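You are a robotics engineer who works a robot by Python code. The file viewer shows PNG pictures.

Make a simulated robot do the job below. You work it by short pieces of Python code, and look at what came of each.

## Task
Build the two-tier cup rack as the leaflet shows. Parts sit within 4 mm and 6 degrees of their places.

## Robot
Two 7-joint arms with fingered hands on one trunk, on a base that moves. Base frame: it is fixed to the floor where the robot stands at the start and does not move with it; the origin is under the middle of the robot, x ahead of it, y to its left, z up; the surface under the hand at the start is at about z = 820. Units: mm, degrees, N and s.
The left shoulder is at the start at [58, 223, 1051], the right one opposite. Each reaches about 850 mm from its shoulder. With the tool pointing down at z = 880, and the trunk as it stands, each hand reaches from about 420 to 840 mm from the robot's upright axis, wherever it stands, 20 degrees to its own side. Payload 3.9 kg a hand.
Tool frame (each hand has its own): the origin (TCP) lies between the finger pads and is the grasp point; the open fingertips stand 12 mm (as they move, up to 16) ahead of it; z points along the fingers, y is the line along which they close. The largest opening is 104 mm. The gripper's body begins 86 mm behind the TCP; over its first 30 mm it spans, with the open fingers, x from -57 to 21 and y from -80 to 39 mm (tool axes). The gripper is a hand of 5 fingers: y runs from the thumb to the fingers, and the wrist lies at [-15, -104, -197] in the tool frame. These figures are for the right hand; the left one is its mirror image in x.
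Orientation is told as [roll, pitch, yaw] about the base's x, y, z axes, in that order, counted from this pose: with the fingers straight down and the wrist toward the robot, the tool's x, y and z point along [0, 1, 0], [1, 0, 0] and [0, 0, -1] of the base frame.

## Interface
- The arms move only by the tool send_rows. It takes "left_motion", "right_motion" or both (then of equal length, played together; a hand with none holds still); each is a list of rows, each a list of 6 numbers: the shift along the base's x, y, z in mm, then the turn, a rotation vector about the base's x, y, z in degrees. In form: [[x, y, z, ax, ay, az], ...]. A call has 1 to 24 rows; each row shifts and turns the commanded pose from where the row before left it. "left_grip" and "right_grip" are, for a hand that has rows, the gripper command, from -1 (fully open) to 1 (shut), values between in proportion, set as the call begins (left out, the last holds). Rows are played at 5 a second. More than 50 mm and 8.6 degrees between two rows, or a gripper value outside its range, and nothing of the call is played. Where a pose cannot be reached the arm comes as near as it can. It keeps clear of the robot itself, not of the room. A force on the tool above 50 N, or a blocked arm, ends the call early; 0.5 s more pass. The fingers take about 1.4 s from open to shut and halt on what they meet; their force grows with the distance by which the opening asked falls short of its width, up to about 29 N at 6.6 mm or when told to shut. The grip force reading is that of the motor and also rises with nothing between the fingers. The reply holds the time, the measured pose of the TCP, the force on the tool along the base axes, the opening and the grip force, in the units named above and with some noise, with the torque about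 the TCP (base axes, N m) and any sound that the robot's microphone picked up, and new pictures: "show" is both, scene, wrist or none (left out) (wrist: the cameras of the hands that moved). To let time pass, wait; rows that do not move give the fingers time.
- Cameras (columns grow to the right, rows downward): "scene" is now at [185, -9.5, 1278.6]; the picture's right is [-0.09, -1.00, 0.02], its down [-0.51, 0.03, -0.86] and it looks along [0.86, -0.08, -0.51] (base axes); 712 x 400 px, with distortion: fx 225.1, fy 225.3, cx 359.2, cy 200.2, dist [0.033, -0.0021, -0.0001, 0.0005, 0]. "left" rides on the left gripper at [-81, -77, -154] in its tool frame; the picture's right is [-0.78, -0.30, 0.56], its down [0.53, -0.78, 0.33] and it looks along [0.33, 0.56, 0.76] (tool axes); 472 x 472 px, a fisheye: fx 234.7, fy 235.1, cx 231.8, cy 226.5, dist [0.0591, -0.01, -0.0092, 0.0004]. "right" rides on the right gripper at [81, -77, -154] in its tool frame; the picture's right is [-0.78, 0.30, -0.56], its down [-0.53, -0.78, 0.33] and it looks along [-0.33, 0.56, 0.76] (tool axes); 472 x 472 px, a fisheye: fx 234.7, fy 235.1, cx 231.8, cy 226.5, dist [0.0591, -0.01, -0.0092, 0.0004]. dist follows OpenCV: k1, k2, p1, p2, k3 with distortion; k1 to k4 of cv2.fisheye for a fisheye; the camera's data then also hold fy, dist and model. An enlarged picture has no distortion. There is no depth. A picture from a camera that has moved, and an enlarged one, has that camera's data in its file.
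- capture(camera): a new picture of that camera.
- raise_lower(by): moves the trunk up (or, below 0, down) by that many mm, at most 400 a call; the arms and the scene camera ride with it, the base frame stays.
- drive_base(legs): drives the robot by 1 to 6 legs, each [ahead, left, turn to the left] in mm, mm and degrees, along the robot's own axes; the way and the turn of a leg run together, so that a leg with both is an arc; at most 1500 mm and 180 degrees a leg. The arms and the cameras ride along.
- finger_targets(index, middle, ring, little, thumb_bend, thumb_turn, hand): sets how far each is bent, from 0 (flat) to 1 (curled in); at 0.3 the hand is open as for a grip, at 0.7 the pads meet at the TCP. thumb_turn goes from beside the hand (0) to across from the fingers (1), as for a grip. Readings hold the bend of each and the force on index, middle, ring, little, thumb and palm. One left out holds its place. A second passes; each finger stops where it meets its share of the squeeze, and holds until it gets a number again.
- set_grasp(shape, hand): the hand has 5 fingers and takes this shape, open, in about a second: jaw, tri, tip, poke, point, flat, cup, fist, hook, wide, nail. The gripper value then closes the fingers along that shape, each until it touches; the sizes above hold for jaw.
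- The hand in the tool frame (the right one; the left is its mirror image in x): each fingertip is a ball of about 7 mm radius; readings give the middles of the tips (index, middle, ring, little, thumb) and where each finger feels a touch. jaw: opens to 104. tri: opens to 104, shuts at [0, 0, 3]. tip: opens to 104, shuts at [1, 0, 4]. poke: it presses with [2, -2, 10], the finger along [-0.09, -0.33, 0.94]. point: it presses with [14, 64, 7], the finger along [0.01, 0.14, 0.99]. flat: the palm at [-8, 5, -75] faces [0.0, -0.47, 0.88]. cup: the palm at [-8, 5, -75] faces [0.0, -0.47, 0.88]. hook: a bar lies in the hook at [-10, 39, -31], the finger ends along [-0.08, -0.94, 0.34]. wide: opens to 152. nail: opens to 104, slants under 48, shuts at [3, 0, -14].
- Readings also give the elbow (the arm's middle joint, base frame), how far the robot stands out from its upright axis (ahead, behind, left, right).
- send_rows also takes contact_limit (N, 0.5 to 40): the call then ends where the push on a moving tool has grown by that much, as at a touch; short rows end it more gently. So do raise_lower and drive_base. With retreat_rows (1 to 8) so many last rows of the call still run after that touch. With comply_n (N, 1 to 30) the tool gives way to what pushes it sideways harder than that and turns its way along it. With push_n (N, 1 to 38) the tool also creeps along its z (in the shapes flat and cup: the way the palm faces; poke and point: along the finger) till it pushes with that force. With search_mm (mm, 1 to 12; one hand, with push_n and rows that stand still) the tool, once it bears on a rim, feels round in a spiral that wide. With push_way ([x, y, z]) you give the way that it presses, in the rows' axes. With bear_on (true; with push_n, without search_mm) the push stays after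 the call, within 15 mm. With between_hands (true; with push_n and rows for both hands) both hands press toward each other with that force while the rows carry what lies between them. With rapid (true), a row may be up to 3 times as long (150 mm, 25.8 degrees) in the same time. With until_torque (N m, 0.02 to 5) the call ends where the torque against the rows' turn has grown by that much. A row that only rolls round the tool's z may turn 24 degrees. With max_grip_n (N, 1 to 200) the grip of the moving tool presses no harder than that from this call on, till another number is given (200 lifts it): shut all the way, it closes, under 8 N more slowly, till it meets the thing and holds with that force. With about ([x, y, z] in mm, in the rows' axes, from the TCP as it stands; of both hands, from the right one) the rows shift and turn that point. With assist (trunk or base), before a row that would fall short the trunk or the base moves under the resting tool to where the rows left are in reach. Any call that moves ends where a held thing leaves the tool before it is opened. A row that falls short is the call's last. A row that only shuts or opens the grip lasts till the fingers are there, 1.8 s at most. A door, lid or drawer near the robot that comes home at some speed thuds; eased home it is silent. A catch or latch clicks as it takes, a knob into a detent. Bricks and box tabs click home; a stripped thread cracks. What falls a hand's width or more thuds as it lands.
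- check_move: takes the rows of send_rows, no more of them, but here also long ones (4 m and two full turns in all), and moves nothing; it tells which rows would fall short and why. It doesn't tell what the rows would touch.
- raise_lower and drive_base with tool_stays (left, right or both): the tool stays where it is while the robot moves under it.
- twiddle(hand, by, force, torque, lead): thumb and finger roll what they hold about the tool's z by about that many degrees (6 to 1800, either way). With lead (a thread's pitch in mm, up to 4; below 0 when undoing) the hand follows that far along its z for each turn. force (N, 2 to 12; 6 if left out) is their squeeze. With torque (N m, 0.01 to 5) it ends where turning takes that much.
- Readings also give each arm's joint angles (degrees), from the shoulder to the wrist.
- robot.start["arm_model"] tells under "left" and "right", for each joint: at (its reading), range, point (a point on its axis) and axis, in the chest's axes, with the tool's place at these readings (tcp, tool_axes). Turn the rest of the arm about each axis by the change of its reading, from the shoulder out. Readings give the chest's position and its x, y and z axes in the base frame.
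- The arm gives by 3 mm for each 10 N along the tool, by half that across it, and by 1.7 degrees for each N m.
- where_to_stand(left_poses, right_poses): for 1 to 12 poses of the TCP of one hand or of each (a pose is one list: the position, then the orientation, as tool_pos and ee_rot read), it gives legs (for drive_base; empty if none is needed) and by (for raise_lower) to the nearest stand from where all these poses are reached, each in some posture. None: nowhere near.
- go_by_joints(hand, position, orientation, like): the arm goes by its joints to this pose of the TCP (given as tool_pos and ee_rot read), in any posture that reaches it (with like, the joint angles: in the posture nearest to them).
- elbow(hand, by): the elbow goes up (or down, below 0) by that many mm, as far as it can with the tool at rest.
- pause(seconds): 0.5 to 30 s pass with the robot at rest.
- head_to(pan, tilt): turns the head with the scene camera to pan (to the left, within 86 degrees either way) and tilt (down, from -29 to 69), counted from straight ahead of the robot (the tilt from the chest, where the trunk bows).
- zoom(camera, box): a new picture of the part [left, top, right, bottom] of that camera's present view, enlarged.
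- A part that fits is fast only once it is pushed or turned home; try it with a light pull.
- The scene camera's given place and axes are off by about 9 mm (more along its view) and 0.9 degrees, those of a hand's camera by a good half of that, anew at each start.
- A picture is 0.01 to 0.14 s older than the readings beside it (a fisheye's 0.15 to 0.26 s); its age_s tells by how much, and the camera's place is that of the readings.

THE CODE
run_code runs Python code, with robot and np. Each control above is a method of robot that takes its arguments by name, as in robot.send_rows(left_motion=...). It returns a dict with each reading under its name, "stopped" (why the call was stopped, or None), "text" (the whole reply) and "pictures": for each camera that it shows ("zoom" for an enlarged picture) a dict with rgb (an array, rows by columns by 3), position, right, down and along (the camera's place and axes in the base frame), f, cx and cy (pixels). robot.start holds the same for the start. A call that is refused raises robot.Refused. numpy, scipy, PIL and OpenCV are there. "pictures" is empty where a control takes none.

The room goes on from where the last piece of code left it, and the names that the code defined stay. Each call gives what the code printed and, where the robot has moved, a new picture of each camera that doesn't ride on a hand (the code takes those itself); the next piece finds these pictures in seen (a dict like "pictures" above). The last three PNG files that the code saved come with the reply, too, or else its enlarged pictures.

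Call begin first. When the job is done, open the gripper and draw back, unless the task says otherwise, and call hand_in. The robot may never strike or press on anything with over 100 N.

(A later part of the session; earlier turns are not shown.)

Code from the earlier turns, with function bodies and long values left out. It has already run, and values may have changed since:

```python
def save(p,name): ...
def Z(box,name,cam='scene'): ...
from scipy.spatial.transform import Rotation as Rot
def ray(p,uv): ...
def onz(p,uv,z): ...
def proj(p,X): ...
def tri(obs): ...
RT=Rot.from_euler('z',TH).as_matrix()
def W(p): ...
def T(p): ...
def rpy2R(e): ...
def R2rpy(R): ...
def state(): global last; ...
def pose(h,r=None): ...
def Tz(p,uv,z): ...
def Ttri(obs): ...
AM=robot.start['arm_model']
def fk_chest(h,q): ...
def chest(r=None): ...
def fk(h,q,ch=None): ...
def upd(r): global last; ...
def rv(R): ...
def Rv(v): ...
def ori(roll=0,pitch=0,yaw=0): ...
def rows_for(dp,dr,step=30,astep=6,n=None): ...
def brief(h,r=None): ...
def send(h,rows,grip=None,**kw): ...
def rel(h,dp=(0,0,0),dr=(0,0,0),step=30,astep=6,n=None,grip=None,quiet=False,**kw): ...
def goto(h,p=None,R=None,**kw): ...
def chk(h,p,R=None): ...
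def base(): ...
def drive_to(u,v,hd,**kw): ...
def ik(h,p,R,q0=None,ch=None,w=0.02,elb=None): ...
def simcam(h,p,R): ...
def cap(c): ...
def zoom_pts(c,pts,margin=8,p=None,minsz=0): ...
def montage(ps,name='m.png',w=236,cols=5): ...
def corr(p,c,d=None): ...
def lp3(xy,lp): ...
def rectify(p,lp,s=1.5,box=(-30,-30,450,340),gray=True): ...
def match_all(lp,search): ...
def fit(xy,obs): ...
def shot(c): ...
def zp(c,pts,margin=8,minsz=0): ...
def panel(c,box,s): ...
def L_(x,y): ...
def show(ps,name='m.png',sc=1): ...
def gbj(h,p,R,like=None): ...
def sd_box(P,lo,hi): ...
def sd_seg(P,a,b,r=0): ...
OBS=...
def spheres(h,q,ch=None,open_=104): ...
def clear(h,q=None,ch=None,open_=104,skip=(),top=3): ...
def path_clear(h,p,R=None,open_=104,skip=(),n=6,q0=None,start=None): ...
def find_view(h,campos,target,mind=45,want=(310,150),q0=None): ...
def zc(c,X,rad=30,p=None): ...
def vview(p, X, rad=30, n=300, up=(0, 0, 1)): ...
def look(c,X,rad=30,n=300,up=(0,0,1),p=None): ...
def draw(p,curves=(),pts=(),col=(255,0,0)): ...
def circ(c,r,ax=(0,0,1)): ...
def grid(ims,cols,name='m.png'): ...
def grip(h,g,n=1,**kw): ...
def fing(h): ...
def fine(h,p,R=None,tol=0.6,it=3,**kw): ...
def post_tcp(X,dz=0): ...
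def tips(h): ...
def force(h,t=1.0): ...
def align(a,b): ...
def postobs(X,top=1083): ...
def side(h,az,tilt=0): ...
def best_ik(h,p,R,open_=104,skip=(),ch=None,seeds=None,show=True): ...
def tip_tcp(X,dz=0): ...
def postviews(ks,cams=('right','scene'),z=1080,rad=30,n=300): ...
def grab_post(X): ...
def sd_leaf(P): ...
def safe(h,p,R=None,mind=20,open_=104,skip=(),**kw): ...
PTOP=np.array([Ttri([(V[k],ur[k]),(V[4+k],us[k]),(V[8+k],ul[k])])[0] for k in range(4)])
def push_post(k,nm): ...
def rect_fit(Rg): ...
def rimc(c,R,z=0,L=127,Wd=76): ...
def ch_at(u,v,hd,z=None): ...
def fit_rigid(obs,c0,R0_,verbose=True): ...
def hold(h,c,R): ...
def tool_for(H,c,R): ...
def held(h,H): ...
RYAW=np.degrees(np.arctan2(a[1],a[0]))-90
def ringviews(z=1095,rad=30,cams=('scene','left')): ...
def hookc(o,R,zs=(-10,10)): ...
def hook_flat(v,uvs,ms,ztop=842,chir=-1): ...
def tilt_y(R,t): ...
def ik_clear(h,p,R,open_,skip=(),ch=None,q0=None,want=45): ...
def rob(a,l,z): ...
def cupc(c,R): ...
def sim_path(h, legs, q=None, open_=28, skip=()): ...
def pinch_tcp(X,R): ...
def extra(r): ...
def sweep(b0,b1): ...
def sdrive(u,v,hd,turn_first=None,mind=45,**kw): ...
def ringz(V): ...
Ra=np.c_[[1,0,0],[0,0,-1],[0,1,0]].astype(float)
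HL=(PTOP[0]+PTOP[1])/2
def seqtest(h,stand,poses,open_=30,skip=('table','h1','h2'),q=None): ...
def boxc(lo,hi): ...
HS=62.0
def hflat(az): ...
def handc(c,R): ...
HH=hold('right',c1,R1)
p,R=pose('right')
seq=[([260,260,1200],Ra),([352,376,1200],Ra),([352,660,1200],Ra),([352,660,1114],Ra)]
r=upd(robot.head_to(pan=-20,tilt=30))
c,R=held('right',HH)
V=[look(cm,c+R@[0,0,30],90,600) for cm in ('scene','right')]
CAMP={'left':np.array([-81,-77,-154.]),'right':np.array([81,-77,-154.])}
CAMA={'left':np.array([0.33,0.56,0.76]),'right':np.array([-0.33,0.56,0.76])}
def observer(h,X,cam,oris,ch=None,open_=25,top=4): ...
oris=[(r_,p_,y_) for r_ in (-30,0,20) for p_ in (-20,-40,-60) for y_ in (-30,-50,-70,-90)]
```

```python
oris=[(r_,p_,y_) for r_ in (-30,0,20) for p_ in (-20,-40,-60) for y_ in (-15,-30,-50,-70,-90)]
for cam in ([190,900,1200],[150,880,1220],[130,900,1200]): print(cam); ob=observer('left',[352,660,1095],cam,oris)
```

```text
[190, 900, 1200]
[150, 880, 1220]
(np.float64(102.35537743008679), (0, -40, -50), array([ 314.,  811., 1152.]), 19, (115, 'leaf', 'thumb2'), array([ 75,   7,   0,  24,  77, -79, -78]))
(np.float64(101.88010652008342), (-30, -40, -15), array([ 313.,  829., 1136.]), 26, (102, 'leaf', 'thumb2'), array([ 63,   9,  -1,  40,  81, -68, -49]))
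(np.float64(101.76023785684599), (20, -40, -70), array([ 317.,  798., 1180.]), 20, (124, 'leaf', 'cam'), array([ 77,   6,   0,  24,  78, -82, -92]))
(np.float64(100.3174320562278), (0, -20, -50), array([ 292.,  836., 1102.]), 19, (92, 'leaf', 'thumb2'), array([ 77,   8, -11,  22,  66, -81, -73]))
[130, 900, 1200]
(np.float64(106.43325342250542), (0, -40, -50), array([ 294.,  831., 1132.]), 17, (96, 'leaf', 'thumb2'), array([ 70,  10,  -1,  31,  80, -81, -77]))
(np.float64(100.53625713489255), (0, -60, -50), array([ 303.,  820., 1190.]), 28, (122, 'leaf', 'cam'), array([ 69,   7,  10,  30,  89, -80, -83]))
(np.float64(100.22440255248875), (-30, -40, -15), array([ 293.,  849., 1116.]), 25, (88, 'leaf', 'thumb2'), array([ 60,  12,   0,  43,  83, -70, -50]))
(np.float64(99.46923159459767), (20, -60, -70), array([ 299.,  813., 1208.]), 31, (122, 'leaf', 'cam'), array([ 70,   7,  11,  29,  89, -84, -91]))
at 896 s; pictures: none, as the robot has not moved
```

```python
safe('left',[250,850,1260],ori(0,-40,-40),25)
safe('left',[294,831,1132],ori(0,-40,-50),25)
# rough refit from the last two views
obs=[(V[0],[HS,0,31],(326,402)),(V[0],[HS,0,0],(326,497)),(V[0],[-HS,0,0],(268,325)),(V[0],[-70,0,64],(267,129)),(V[0],[70,0,64],(330,288)),
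     (V[1],[-HS,0,0],(472,437)),(V[1],[-HS,0,31],(492,352)),(V[1],[-70,0,64],(560,255)),(V[1],[70,0,64],(97,120))]
c,R=held('right',HH); c,R=fit_rigid(obs,c,R); HH=hold('right',c,R)
RH=Rv([0,0,180+RYAW])
p,Rt=tool_for(HH,[HL[0],HL[1],1130],RH); print(p,Rot.from_matrix(Rt@Ra.T).as_rotvec(degrees=True))
p0,_=pose('right')
safe('right',[p[0],p[1],1215],Rt,15)
safe('right',p,Rt,15); fing('right')
c,R=held('right',HH)
V=[look(cm,c+R@[0,0,10],85,600) for cm in ('scene','right','left')]
grid([draw(v,handc(c,R),PTOP[:2]) for v in V],3)
```

```text
plan left err 0.0 [(139, 'leaf', 'thumb'), (244, 'lwall', 'upper'), (249, 'sFL', 'index')] q [ 68  25 -19  64  90 -71 -44]
left pos [ 251.45  850.7  1258.1 ] rpy [ -0.  -40.  -39.8] F [-0.39 -0.55 -0.2 ] w 20.3 gf 0.1 elb [-152.24  934.02 1184.2 ] q [ 70  28 -25  65  96 -67 -43] 
  plan left err 0.0 [(82, 'leaf', 'thumb'), (144, 'sFL', 'index'), (166, 'pink', 'index')] q [ 71  16 -24  32 102 -74 -76]
left pos [ 292.2   830.56 1132.8 ] rpy [  0.  -40.4 -50.2] F [-1.24  1.04  0.4 ] w 20.3 gf 0.0 elb [-108.2  883.2 1179.4] q [ 70  16 -23  34 101 -74 -75] 
fit [ 332.36  433.82 1163.1 ] rpy [  -0.23   -6.49 -177.65] res [-0.63 -2.77 -0.41 -1.07 -0.18 -2.61 -2.04 -1.29 -0.68  0.67 -2.38 -0.57 -0.51  1.05 -1.29  2.2  -0.74  2.88]
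[ 354.06  651.24 1187.37] [ 0.03 -6.69 -1.32]
  plan right err 0.0 [(61, 'sFL', 'little'), (73, 'sBL', 'index'), (78, 'sFR', 'knuck')] q [ 71  18 -32  60  78 -78 133]
right pos [ 352.91  654.9  1213.3 ] rpy [89.1 83.2 -2. ] F [ 0.04  0.14 -0.3 ] w 8.7 gf 26.1 elb [ 102.7   295.62 1179.3 ] q [ 70  18 -31  62  77 -79 133] 
  plan right err 0.0 [(39, 'sFL', 'little'), (51, 'pink', 'little'), (52, 'sBL', 'index')] q [ 67  19 -31  61  77 -77 131]
right pos [ 353.82  648.35 1187.5 ] rpy [91.3 83.4  0.1] F [-0.32  0.39 -0.1 ] w 8.7 gf 26.4 elb [  94.9   288.15 1163.2 ] q [ 67  19 -32  63  78 -77 132] 
right fingers w 8.7 gf 26.4 tips [[5.1, 9.7, 4.6], [-10.8, 8.3, 2.9], [-25.3, -6.2, -63.8], [-35.8, -8.2, -67.1], [0.1, -12.9, 0.6]] ff [14.3, 11.9, 0.0, 0.1, 25.9, 0.0] [('right_touch', [[5.7, 7.3, 4.2], [-10.2, 3.6, 3.3], None, None, [-0.2, -8.3, 1.4]])]
at 904 s; pictures: scene, m.png
```

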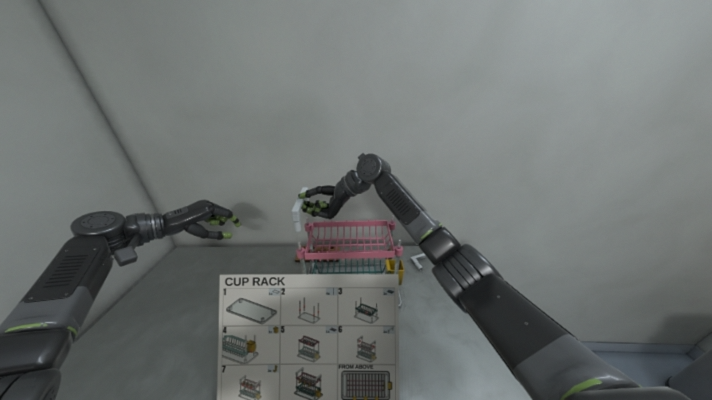

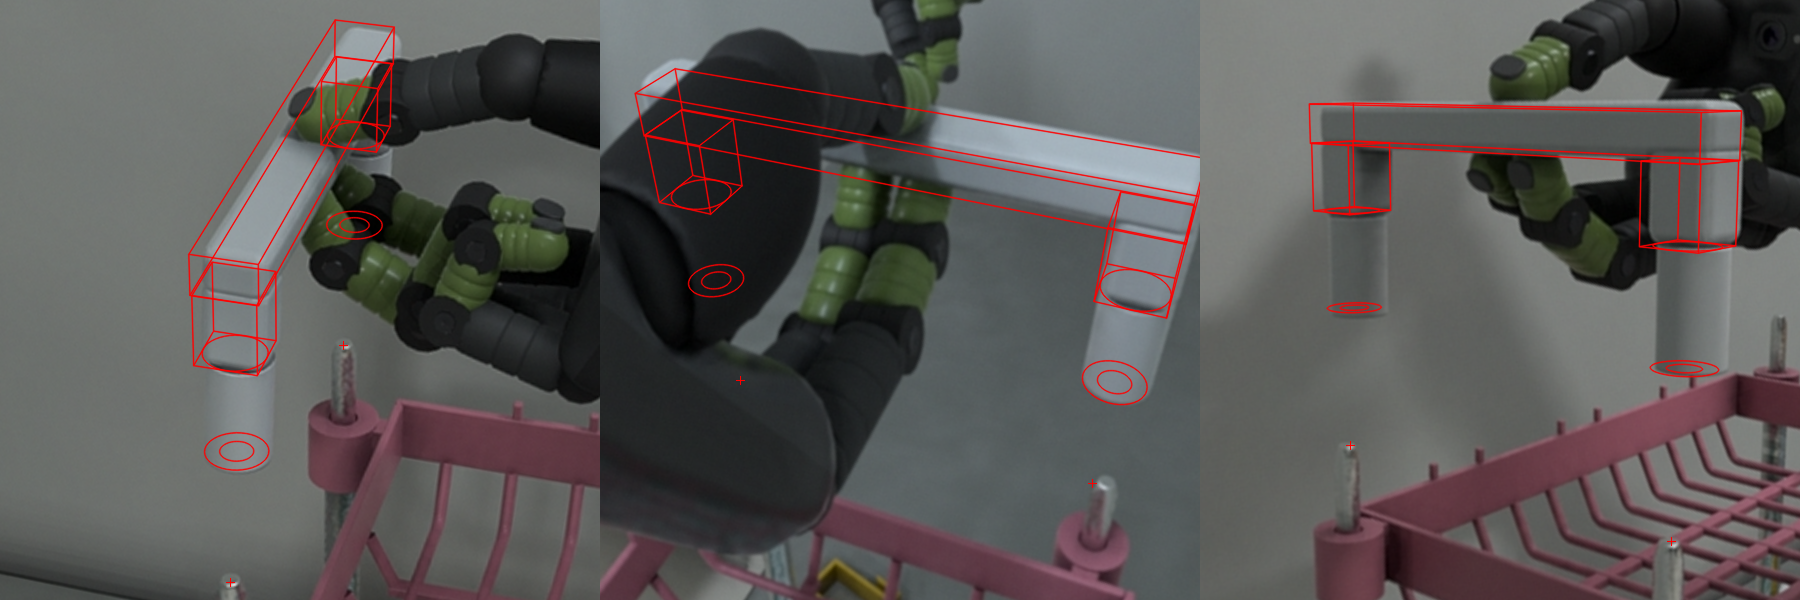

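```python
def legviews(ks,z=1098,rad=30,cams=('scene','left'),n=400):
    return [look(cm,[PTOP[k][0],PTOP[k][1],z],rad,n) for k in ks for cm in cams]
p,Rt=tool_for(HH,[HL[0],HL[1],1095],RH)
safe('right',p,Rt,15,skip=('sFL','sBL'),mind=10,step=10); fine('right',p,Rt,it=2)
c,R=held('right',HH); print(c)
V=legviews((0,1),1105,36,n=500)
grid(V,2)
```

```text
Traceback (most recent call last):
  File "code165", line 4, in <module>
    safe('right',p,Rt,15,skip=('sFL','sBL'),mind=10,step=10); fine('right',p,Rt,it=2)
    ~~~~^^^^^^^^^^^^^^^^^^^^^^^^^^^^^^^^^^^^^^^^^^^^^^^^^^^^
TypeError: safe() got multiple values for argument 'mind'
at 904 s; pictures: none, as the robot has not moved
```

```python
safe('right',p,Rt,mind=10,open_=15,skip=('sFL','sBL'),step=10); fine('right',p,Rt,it=2)
c,R=held('right',HH); print(c)
V=legviews((0,1),1105,36,n=500)
grid(V,2)
```

```text
plan right err 0.0 [(53, 'pink', 'knuck'), (59, 'leaf', 'fore'), (88, 'sFR', 'fore')] q [ 64  19 -32  62  77 -74 129]
right pos [ 355.11  651.66 1153.2 ] rpy [93.2 83.3  1.9] F [-0.31 -0.05 -0.9 ] w 8.7 gf 26.1 elb [  88.03  288.89 1146.9 ] q [ 63  19 -32  62  77 -74 129] 
right pos [ 354.45  649.71 1152.  ] rpy [92.  83.   0.9] F [-0.11  0.62 -1.2 ] w 8.7 gf 25.9 elb [  88.26  288.67 1147.3 ] q [ 63  19 -32  62  77 -74 128] 
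[ 353.08  658.37 1094.65]
at 907 s; pictures: scene, m.png
```

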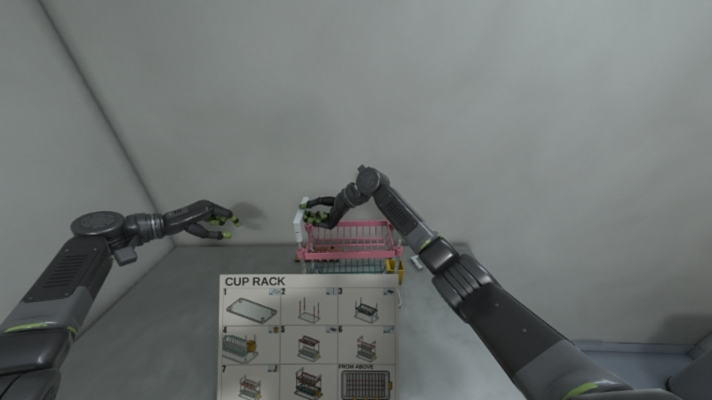

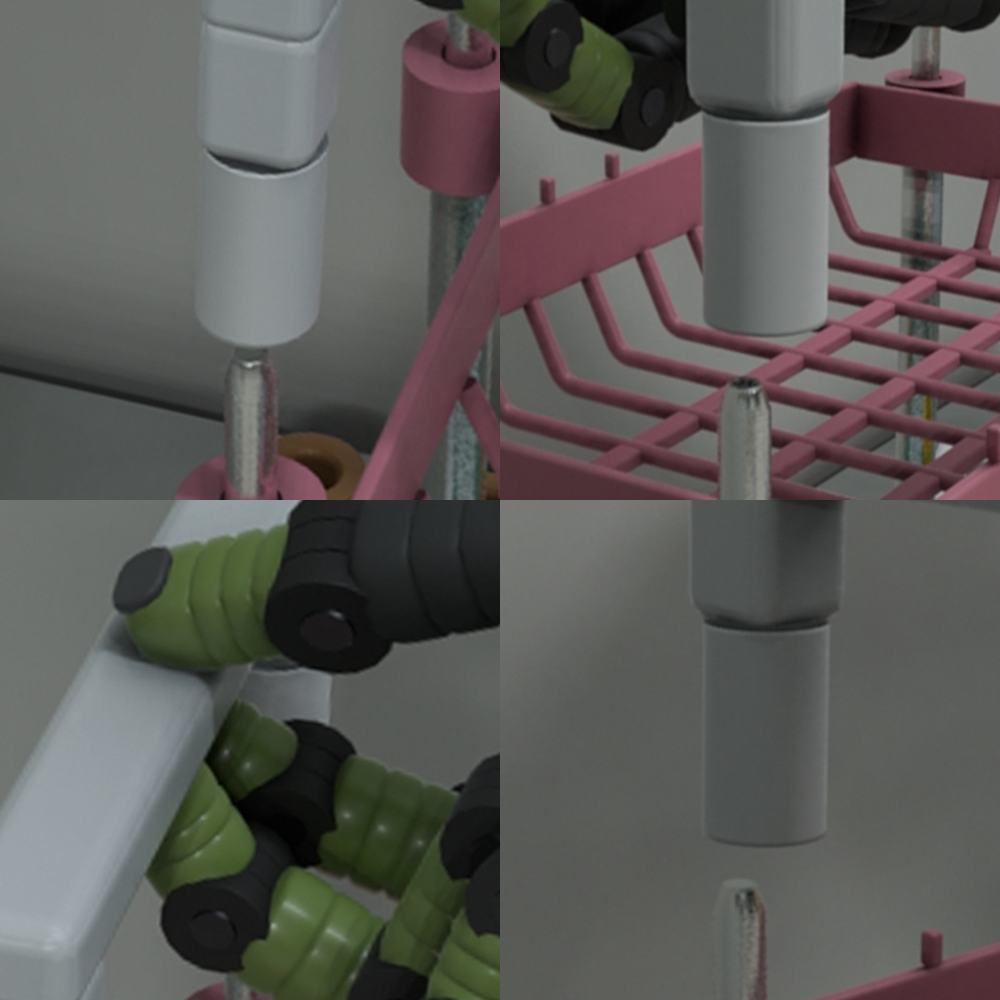

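```python
V[2]=look('right',[PTOP[1][0],PTOP[1][1],1105],36,500)
grid([V[2]],1)
```

```text
at 907 s; pictures: m.png
```

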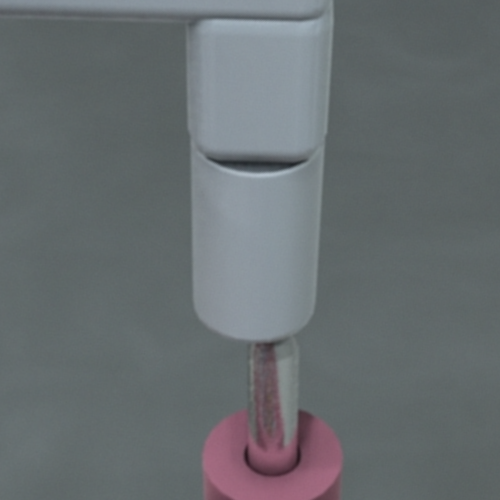

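```python
def legsolve(V,meas,rad,n):
    # meas: per view (x leg bottom, x leg top, x post tip, x post lower) ; views 0,1 front ; 2,3 back
    s=2*rad/n; A=[];b=[];At=[];bt=[]
    for i,(v,m) in enumerate(zip(V,meas)):
        r=(RT.T@v['right'])[:2]
        A.append([r[0],r[1]*(i<2),r[1]*(i>=2)]); b.append((m[0]-m[2])*s)
        dz=abs((RT.T@v['down'])[2])
        At.append(r); bt.append(((m[1]-m[0])*s/30-(m[2]-m[3])*s/24))
    x,res,_,_=np.linalg.lstsq(np.array(A),np.array(b),rcond=None); t=np.linalg.lstsq(np.array(At),np.array(bt),rcond=None)[0]
    print('du,dvF,dvB',x,'res',np.array(A)@x-b,'lean deg (u,v)',np.degrees(t),'res',np.degrees(np.array(At)@t-bt)); return x,np.degrees(t)
x,t=legsolve(V,[(257,265,250,251),(266,266,245,245),(254.5,257,274,272),(266,266,240,241)],36,500)
def legcorrect(x,t,z,lean_u=None):
    global HH
    c,R=held('right',HH); lu=t[0] if lean_u is None else lean_u
    # true pose of the handle relative to the posts
    ct=np.array([HT[0]+x[0],HT[1]+(x[1]+x[2])/2,c[2]]); Rt_=Rv([-t[1],lu,np.degrees((x[2]-x[1])/124)])@RH
    HH=hold('right',ct,Rt_); p,Rt=tool_for(HH,[HT[0],HT[1],z],RH); return p,Rt
HT=HL
p,Rt=legcorrect(x,t,1091,lean_u=1.1); print(p-pose('right')[0],rv(Rt@pose('right')[1].T))
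fine('right',p,Rt,tol=0.5,it=3); print(held('right',HH)[0],HT)
def legviews2(ks,z=1100,rad=30,n=500): 
    return [look(cm,[PTOP[k][0],PTOP[k][1],z],rad,n) for k,cms in zip(ks,(('scene','left'),('right','left'))) for cm in cms]
V=legviews2((0,1),1100,36); grid(V,2)
```

```text
du,dvF,dvB [-2.53 -1.87 -2.78] res [-0.07  0.12  0.13  0.01] lean deg (u,v) [ 0.86 -1.81] res [-0.55  0.32  0.76  0.5 ]
[ 1.48  4.17 -3.35] [-1.81 -1.1   0.42]
right pos [ 354.65  653.57 1149.2 ] rpy [81.  81.5 -9.7] F [-0.52  0.97  0.1 ] w 8.7 gf 26.1 elb [  88.04  290.37 1150.2 ] q [ 64  19 -33  62  76 -74 128] 
[ 351.44  659.68 1091.56] [ 352.42  659.77 1085.1 ]
at 908 s; pictures: scene, m.png
```

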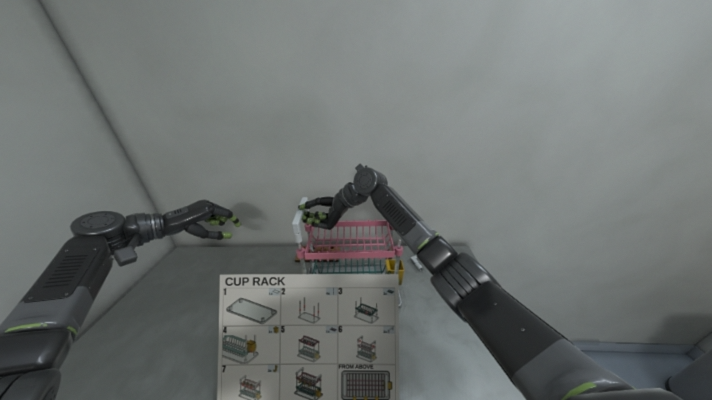

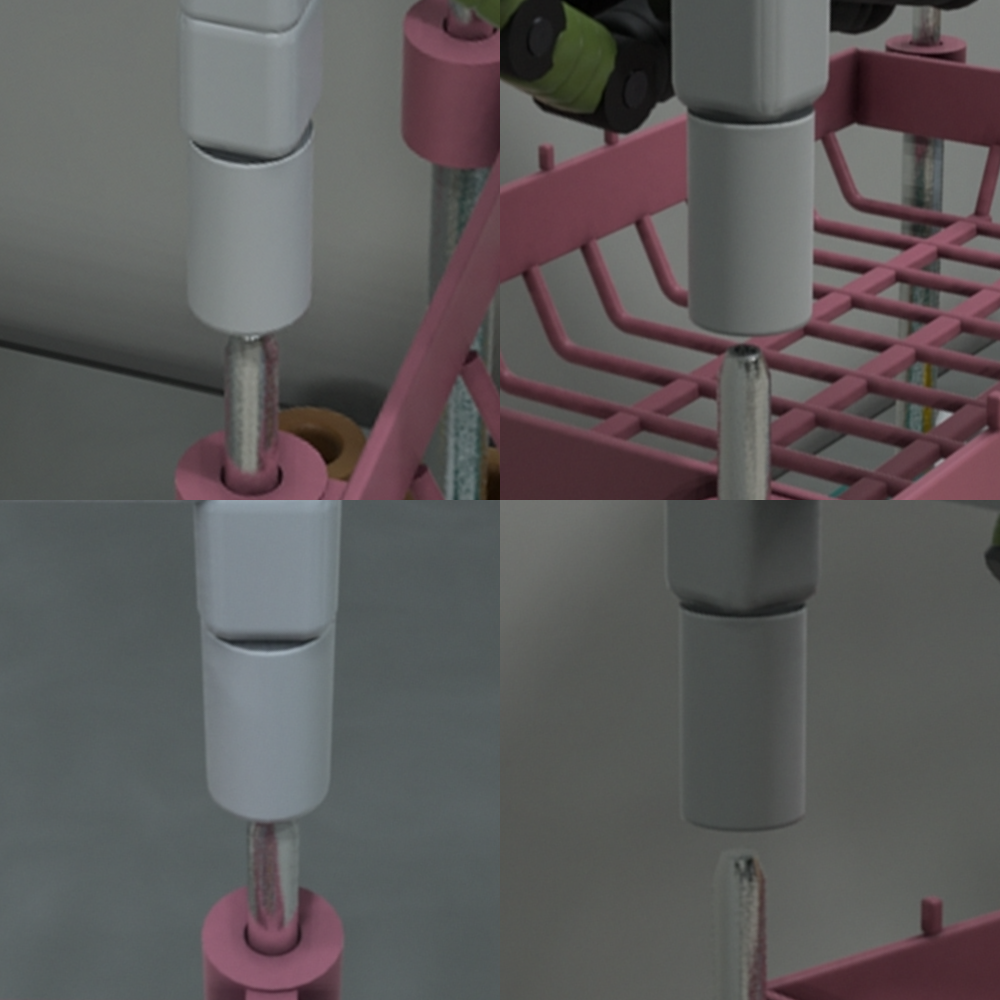

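```python
r=rel('right',[0.9,0.1,-14],step=2,contact_limit=6); extra(r)
print(held('right',HH)[0],force('right',0.6))
if not r['stopped']:
    r=rel('right',[0,0,-22],step=2,contact_limit=6); extra(r)
    print(held('right',HH)[0],force('right',0.6))
fing('right')
V=legviews2((0,1),1070,36); grid(V,2)
```

```text
right pos [ 356.73  654.57 1134.8 ] rpy [81.  81.5 -9.7] F [ 0.45  0.01 -0.8 ] w 8.7 gf 26.6 elb [  87.7   289.51 1141.5 ] q [ 63  18 -32  62  76 -73 127] 
[ 353.51  660.68 1077.16] [ 0.05 -0.09  0.  ]
right pos [ 356.14  654.59 1115.4 ] rpy [81.7 81.5 -9.3] F [-0.24  0.66  1.4 ] w 8.7 gf 26.8 elb [  83.06  290.76 1132.8 ] q [ 61  18 -32  61  75 -71 125] 
[ 352.98  660.83 1057.77] [-0.83  0.69  1.4 ]
right fingers w 8.7 gf 26.5 tips [[5.1, 9.7, 4.6], [-10.8, 8.3, 2.9], [-25.3, -6.2, -63.8], [-35.8, -8.2, -67.1], [0.1, -12.9, 0.6]] ff [14.3, 11.5, 0.0, 0.0, 27.3, 0.0] [('right_touch', [[6.0, 6.4, 4.3], [-10.0, 4.6, 3.0], None, None, [-0.1, -8.9, 0.9]])]
at 914 s; pictures: scene, m.png
```

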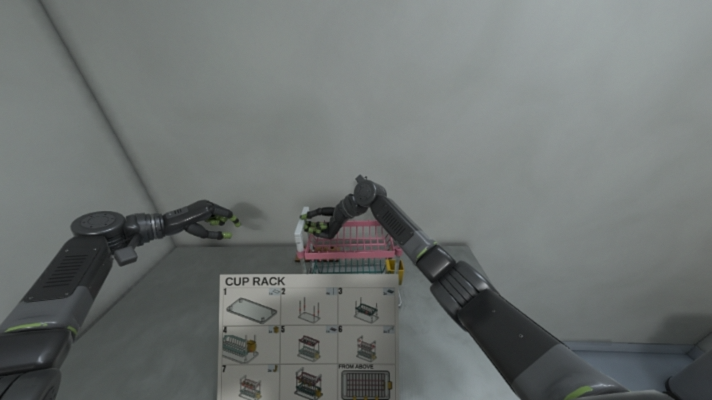

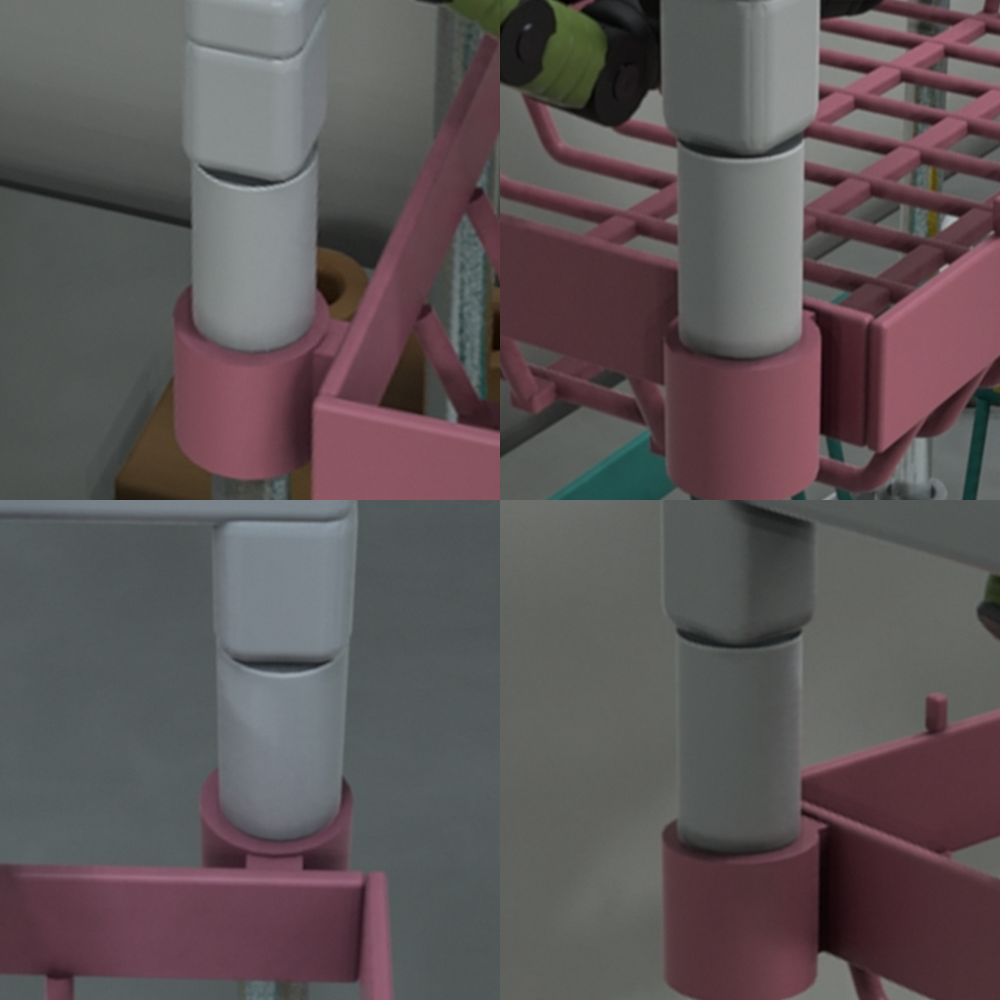

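```python
for i in range(5):
    r=rel('right',[0,0,-1.5],step=0.5,contact_limit=8,quiet=True); extra(r)
    F=force('right',0.5); print(held('right',HH)[0],F)
    if F[2]>13 or 'snap' in r['text']: break
fing('right')
V=legviews2((0,1),1070,36); grid(V,2)
```

```text
[ 352.84  660.87 1057.47] [0.25 0.81 3.4 ]
[ 353.5   661.09 1056.28] [ 1.22 -0.37  5.8 ]
[ 353.73  661.25 1056.  ] [-0.71 -0.38  7.6 ]
[ 353.77  660.99 1055.89] [ 0.01 -0.45  8.8 ]
[ 353.42  661.15 1055.61] [ 0.64 -0.34  9.8 ]
right fingers w 8.6 gf 27.1 tips [[5.0, 9.3, 4.2], [-11.3, 6.6, 3.0], [-25.3, -6.2, -63.8], [-35.8, -8.2, -67.1], [1.6, -14.0, 3.2]] ff [12.3, 9.6, 0.0, 0.0, 32.1, 0.0] [('right_touch', [[5.7, 3.9, 4.2], [-9.6, 1.6, 2.8], None, None, [0.4, -9.7, 2.7]])]
at 921 s; pictures: scene, m.png
```

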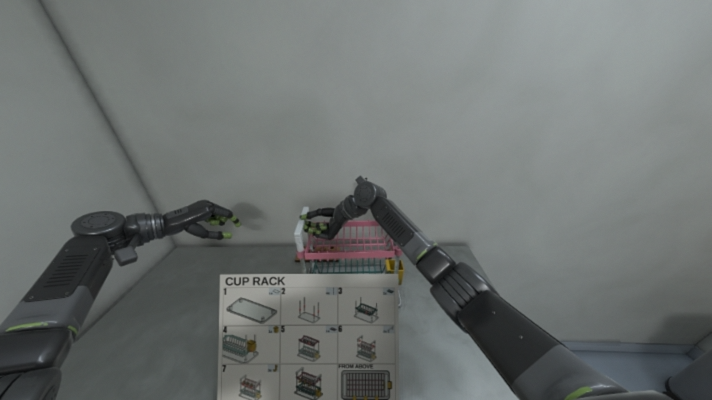

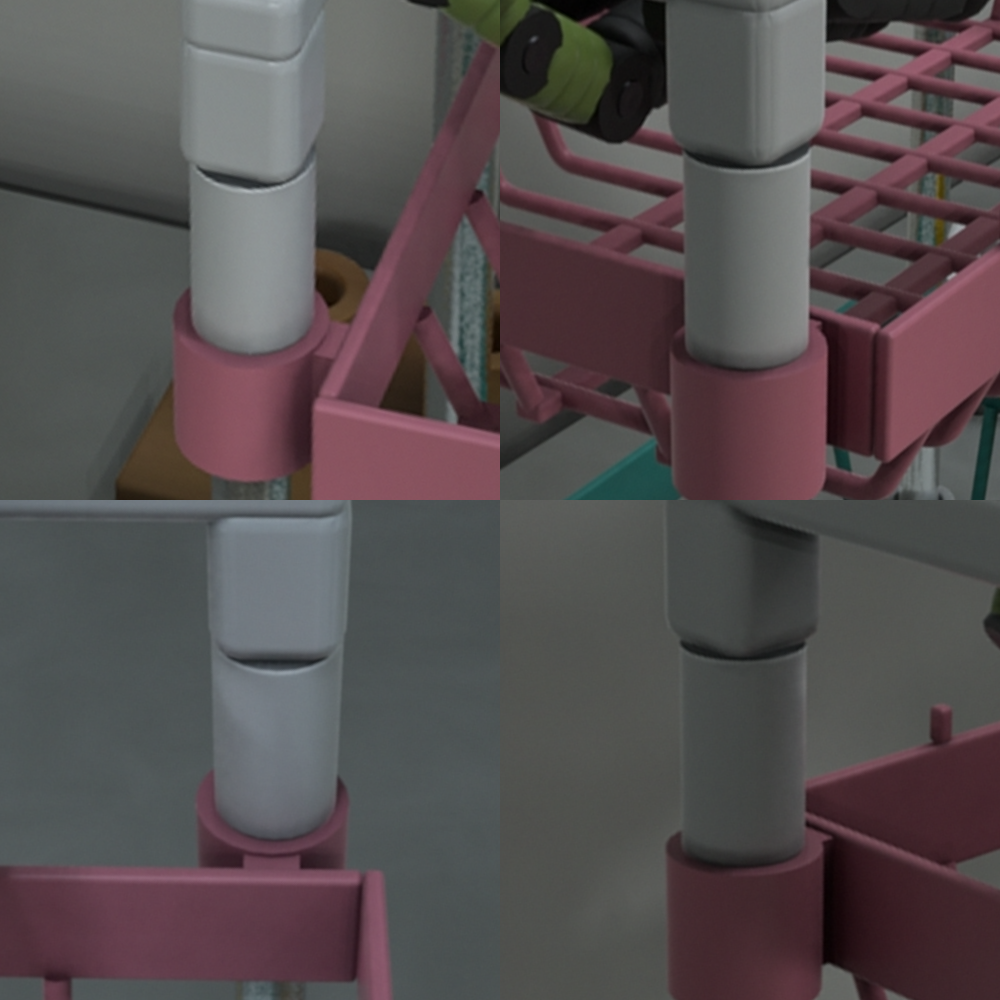

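```python
print(r['text'][-900:])
for i in range(6):
    r=rel('right',[0,0,2.0],step=1,quiet=True); extra(r)
    F=force('right',0.5); print(held('right',HH)[0],F)
    if F[2]<-3: break
fing('right')
V=legviews2((0,1),1070,25,400); grid(V,4)
```

```text
.3, -34.6]
right_force: [0.9, 0.3, 10.8]
right_moment: [0.03, -0.04, -0.08]
right_grip_width: 8.6
right_finger_force: 26.5
right_shape: fingers
right_bend: [0.69, 0.7, 1.0, 1.0, 0.64, 1.0]
right_finger forces: [12.2, 9.7, 0.0, 0.0, 32.2, 0.0]
right_fingertips: [[5.0, 9.3, 4.2], [-11.3, 6.6, 3.0], [-25.3, -6.2, -63.8], [-35.8, -8.2, -67.1], [1.6, -14.0, 3.2]]
right_touch: [[6.3, 5.3, 3.3], [-10.7, 1.4, 3.0], -, -, [0.3, -9.7, 3.4]]
right_joint angles: [60.2, 18.1, -32.2, 60.6, 75.3, -70.7, 124.6]
right_elbow: [602.9, -71.4, 1132.0]
right joints allow a turn about the tool's z of: [30.0, -150.0]
trunk travel left (down, up): [-387.0, 5.0]
robot x, y, heading: [354.6, 279.9, -8.4]
stands out: [722.0, 304.0, 377.0, 389.0]
chest position: [329.9, 283.8, 1272.0]
chest axes: [[0.9895, -0.1443, -0.0022], [0.1443, 0.9895, 0.0], [0.0022, -0.0003, 1.0]]
head pan, tilt: [-20.0, 29.9]
stops so far: 2
[ 353.54  661.05 1055.7 ] [-0.42  0.57  8.4 ]
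[ 353.56  660.85 1055.79] [0.22 0.01 6.3 ]
[ 353.49  660.53 1056.17] [0.39 0.55 1.3 ]
[ 352.86  659.29 1057.17] [ 0.2   0.68 -0.8 ]
[ 354.4   660.37 1058.46] [ 0.25  0.59 -0.4 ]
[ 353.19  660.29 1061.16] [ 0.04  0.14 -0.5 ]
right fingers w 8.7 gf 27.1 tips [[5.0, 9.3, 4.2], [-11.3, 6.6, 3.0], [-25.3, -6.2, -63.8], [-35.8, -8.2, -67.1], [1.6, -14.0, 3.2]] ff [15.2, 12.2, 0.1, 0.0, 27.1, 0.0] [('right_touch', [[5.3, 6.2, 4.3], [-9.6, 3.5, 3.8], None, None, [0.2, -8.7, 3.1]])]
at 928 s; pictures: scene, m.png
```

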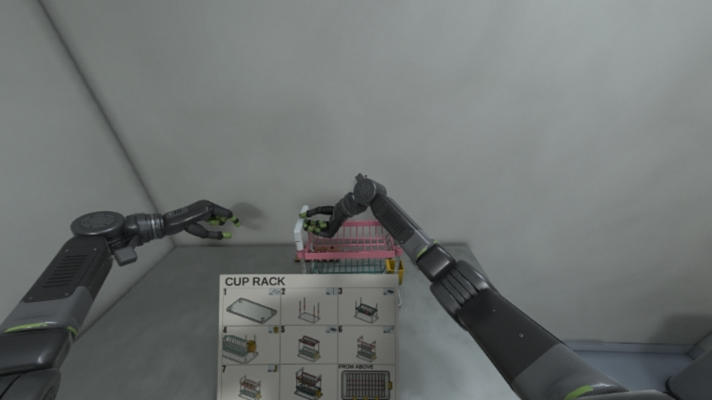

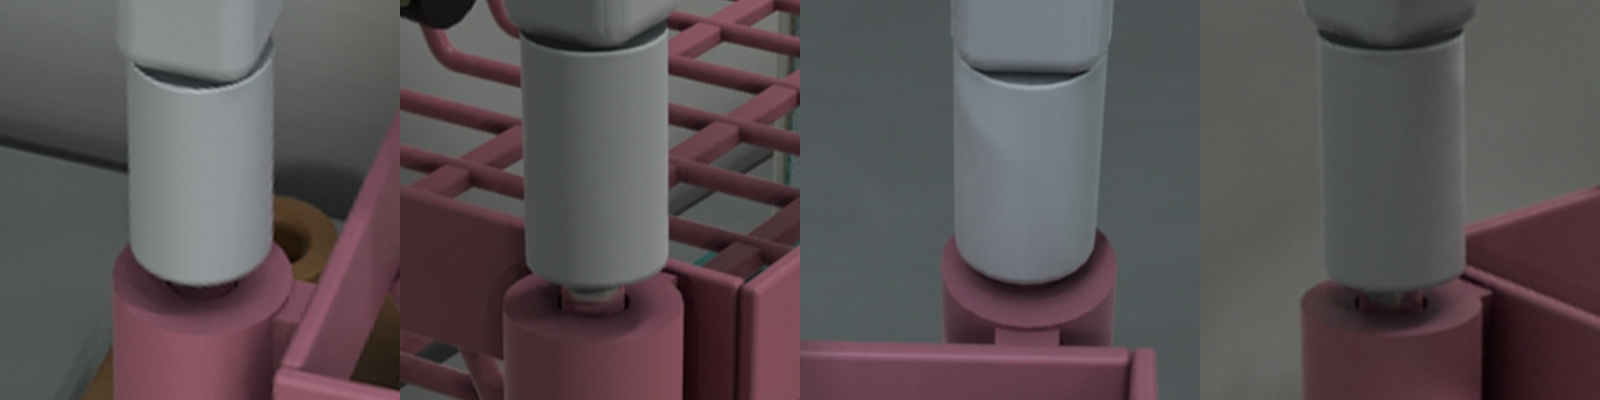

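```python
r=rel('right',[0,0,-8],step=1,contact_limit=5); extra(r); print(held('right',HH)[0],force('right',0.5))
r=rel('right',[0,0,1],step=1,quiet=True)
grip('right',0.5); fing('right'); print(force('right',0.5))
p,R=pose('right')
r=rel('right',-35*R[:,2],step=5,contact_limit=4); extra(r)
V=legviews2((0,1),1070,25,400); grid(V,4)
```

```text
right pos [ 355.17  654.3  1112.4 ] rpy [82.2 81.3 -8.8] F [0.09 0.05 3.3 ] w 8.7 gf 26.8 elb [  82.31  290.25 1132.4 ] q [ 60  18 -32  61  75 -71 125] 
[ 352.21  660.57 1054.76] [ 0.34 -1.06  3.7 ]
right tri w 25.3 gf 0.1 tips [[9.7, 20.3, 4.1], [-8.6, 17.7, 2.8], [-24.7, -6.6, -58.4], [-35.5, -9.0, -63.8], [0.3, -22.4, 2.1]] ff [0.0, 0.0, 0.0, 0.0, 0.1, 0.0] []
[-0.14  0.04 -0.2 ]
right pos [ 356.21  619.34 1112.7 ] rpy [81.3 81.5 -9.7] F [ 0.93  0.38 -0.8 ] w 25.1 gf 0.1 elb [  78.13  266.1  1123.9 ] q [ 58  22 -30  65  77 -73 124]
at 935 s; pictures: scene, m.png
```

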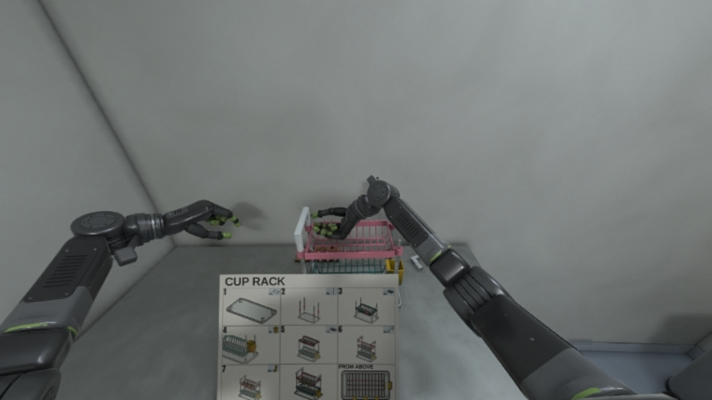

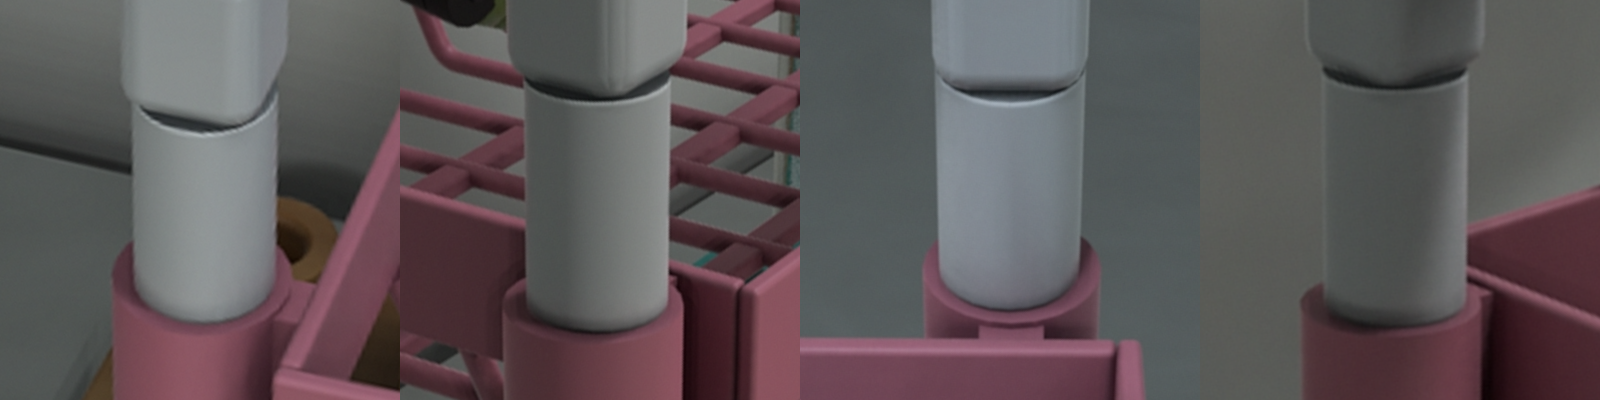

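```python
OBS['hL']=lambda P: sd_box(P,[HL[0]-71,HL[1]-11,1057],[HL[0]+71,HL[1]+11,1121])
p,R=pose('right')
safe('right',[350,590,1210],R,mind=10,open_=25,skip=('sFL','sBL'),step=15)
Rp=ori(0,-19,35)
safe('right',[300,600,1230],Rp,mind=20,open_=25)
upd(robot.set_grasp(shape='poke',hand='right')); fing('right')
def poke_at(X,R): return np.array(X,float)-R@np.array([2,-2,10.])
def presstest(h,X,R,F=17):
    safe(h,poke_at(X,R)+[0,0,45],R,mind=5,open_=10,skip=('hL','hR','sFL','sBL','sFR','sBR'))
    safe(h,poke_at(X,R)+[0,0,12],R,mind=5,open_=10,skip=('hL','hR','sFL','sBL','sFR','sBR'),step=10); fine(h,poke_at(X,R)+[0,0,12],R,it=1)
presstest('right',[PTOP[0][0]+4,PTOP[0][1],1121],Rp)
V=[look(cm,[PTOP[0][0],PTOP[0][1],1120],40,400) for cm in ('scene','right','left')]; grid(V,3)
```

```text
plan right err 0.0 [(24, 'hL', 'ring'), (27, 'pink', 'knuck'), (59, 'leaf', 'fore')] q [ 66  26 -28  69  79 -82 131]
right pos [ 349.95  589.54 1209.7 ] rpy [81.2 81.5 -9.7] F [ 0.71  0.15 -0.2 ] w 25.1 gf 0.1 elb [  93.93  249.96 1163.9 ] q [ 66  26 -29  70  80 -82 132] 
  plan right err 0.0 [(82, 'hL', 'ring'), (110, 'pink', 'little'), (116, 'sFL', 'ring')] q [ 84  32 -61  95  48 -74  42]
right pos [ 299.62  601.93 1227.7 ] rpy [  0.1 -18.9  34.9] F [0.33 1.08 0.  ] w 25.1 gf 0.0 elb [ 108.48  229.17 1251.5 ] q [ 84  32 -61  96  48 -74  42] 
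right poke w 0.0 gf 0.0 tips [[2.7, 4.7, 5.1], [-8.7, -3.8, -41.9], [-25.0, -8.0, -49.8], [-37.4, -8.9, -53.9], [10.9, 0.4, -37.8]] ff [0.0, 0.0, 0.0, 0.1, 0.0, 0.1] []
  plan right err 0.0 [(99, 'pink', 'thumb'), (123, 'leaf', 'thumb'), (239, 'green', 'thumb')] q [ 80  25 -65  91  40 -71  47]
right pos [ 294.19  654.39 1174.4 ] rpy [  0.  -18.8  34.9] F [-0.07  0.98  0.7 ] w 0.0 gf 0.1 elb [ 111.03  269.91 1224.5 ] q [ 80  25 -65  92  40 -71  47] 
  plan right err 0.0 [(66, 'pink', 'thumb'), (105, 'leaf', 'thumb'), (206, 'green', 'thumb')] q [ 76  25 -66  92  37 -68  48]
right pos [ 295.6   654.92 1143.7 ] rpy [  0.  -18.8  34.9] F [0.21 0.45 0.  ] w 0.0 gf 0.0 elb [ 107.97  264.41 1208.4 ] q [ 76  25 -66  92  37 -69  48] 
right pos [ 293.92  655.95 1144.2 ] rpy [ -0.3 -19.3  35.1] F [ 0.58 -0.03  0.1 ] w 0.0 gf 0.1 elb [ 107.97  264.41 1208.4 ] q [ 76  25 -66  92  37 -69  48]
at 947 s; pictures: scene, m.png
```

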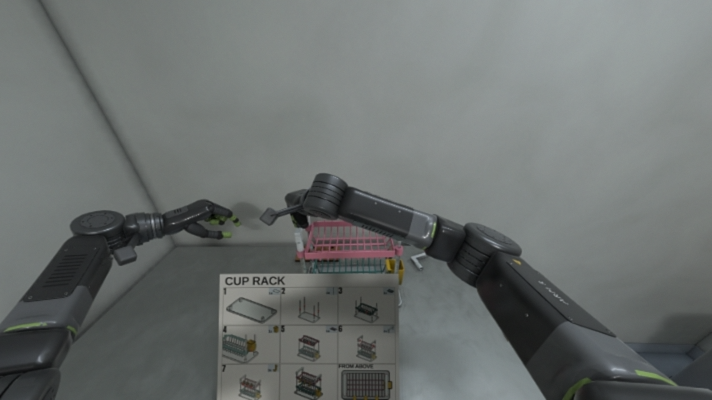

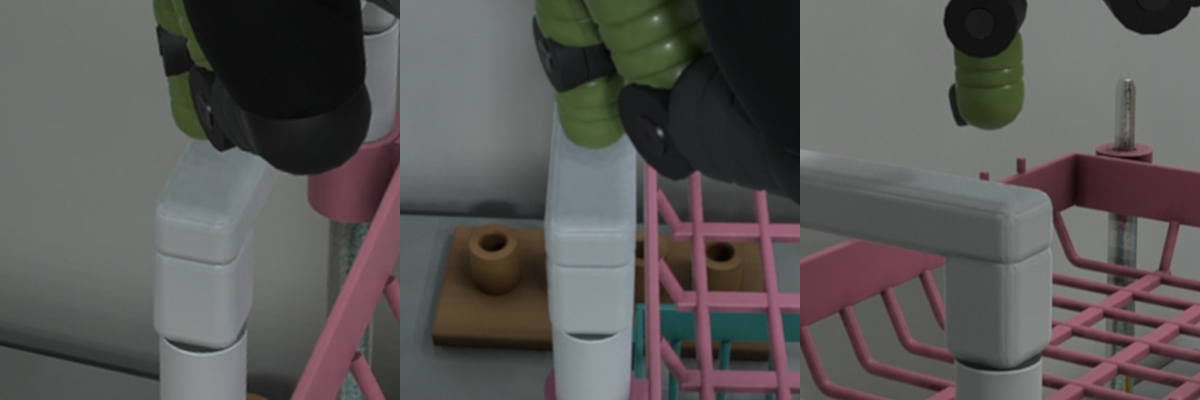

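```python
def press(h,F=16):
    r=rel(h,[0,0,-18],step=2,contact_limit=4,quiet=True); extra(r); z0=pose(h)[0][2]
    for i in range(8):
        r=rel(h,[0,0,-1.5],step=0.75,quiet=True); extra(r); f=force(h,0.5); print('  ',pose(h)[0],f)
        if f[2]>F or np.hypot(f[0],f[1])>4: break
    rel(h,[0,0,25],step=5)
rel('right',[2,0,0],quiet=True)
press('right')
```

```text
>> stopped in row 9 (right hand): the force on the tool changed by as much as was asked; the commanded pose now lies on the row's line, as far along as the tool got
  >> stopped in row 9 (right hand): the force on the tool changed by as much as was asked; the commanded pose now lies on the row's line, as far along as the tool got
   [ 295.32  656.93 1132.4 ] [-0.82  0.47  2.5 ]
   [ 296.04  656.86 1132.1 ] [ 0.18 -0.13  4.1 ]
   [ 296.26  658.57 1130.4 ] [ 0.15 -2.19  5.8 ]
   [ 296.48  658.57 1130.  ] [1.43 0.09 7.  ]
   [ 296.61  657.28 1130.3 ] [ 0.2  -0.58  9.  ]
   [ 294.82  658.7  1130.4 ] [-2.97 -1.02  9.1 ]
   [ 294.34  658.33 1130.1 ] [-3.32 -1.21 11.5 ]
   [ 294.56  658.56 1130.1 ] [-3.16 -0.67 13.1 ]
right pos [ 298.19  658.35 1145.5 ] rpy [  0.1 -19.2  35.3] F [0.18 0.09 0.9 ] w 0.0 gf 0.1 elb [ 108.82  267.7  1208.2 ] q [ 76  25 -66  92  37 -68  48]
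at 962 s; pictures: scene
```

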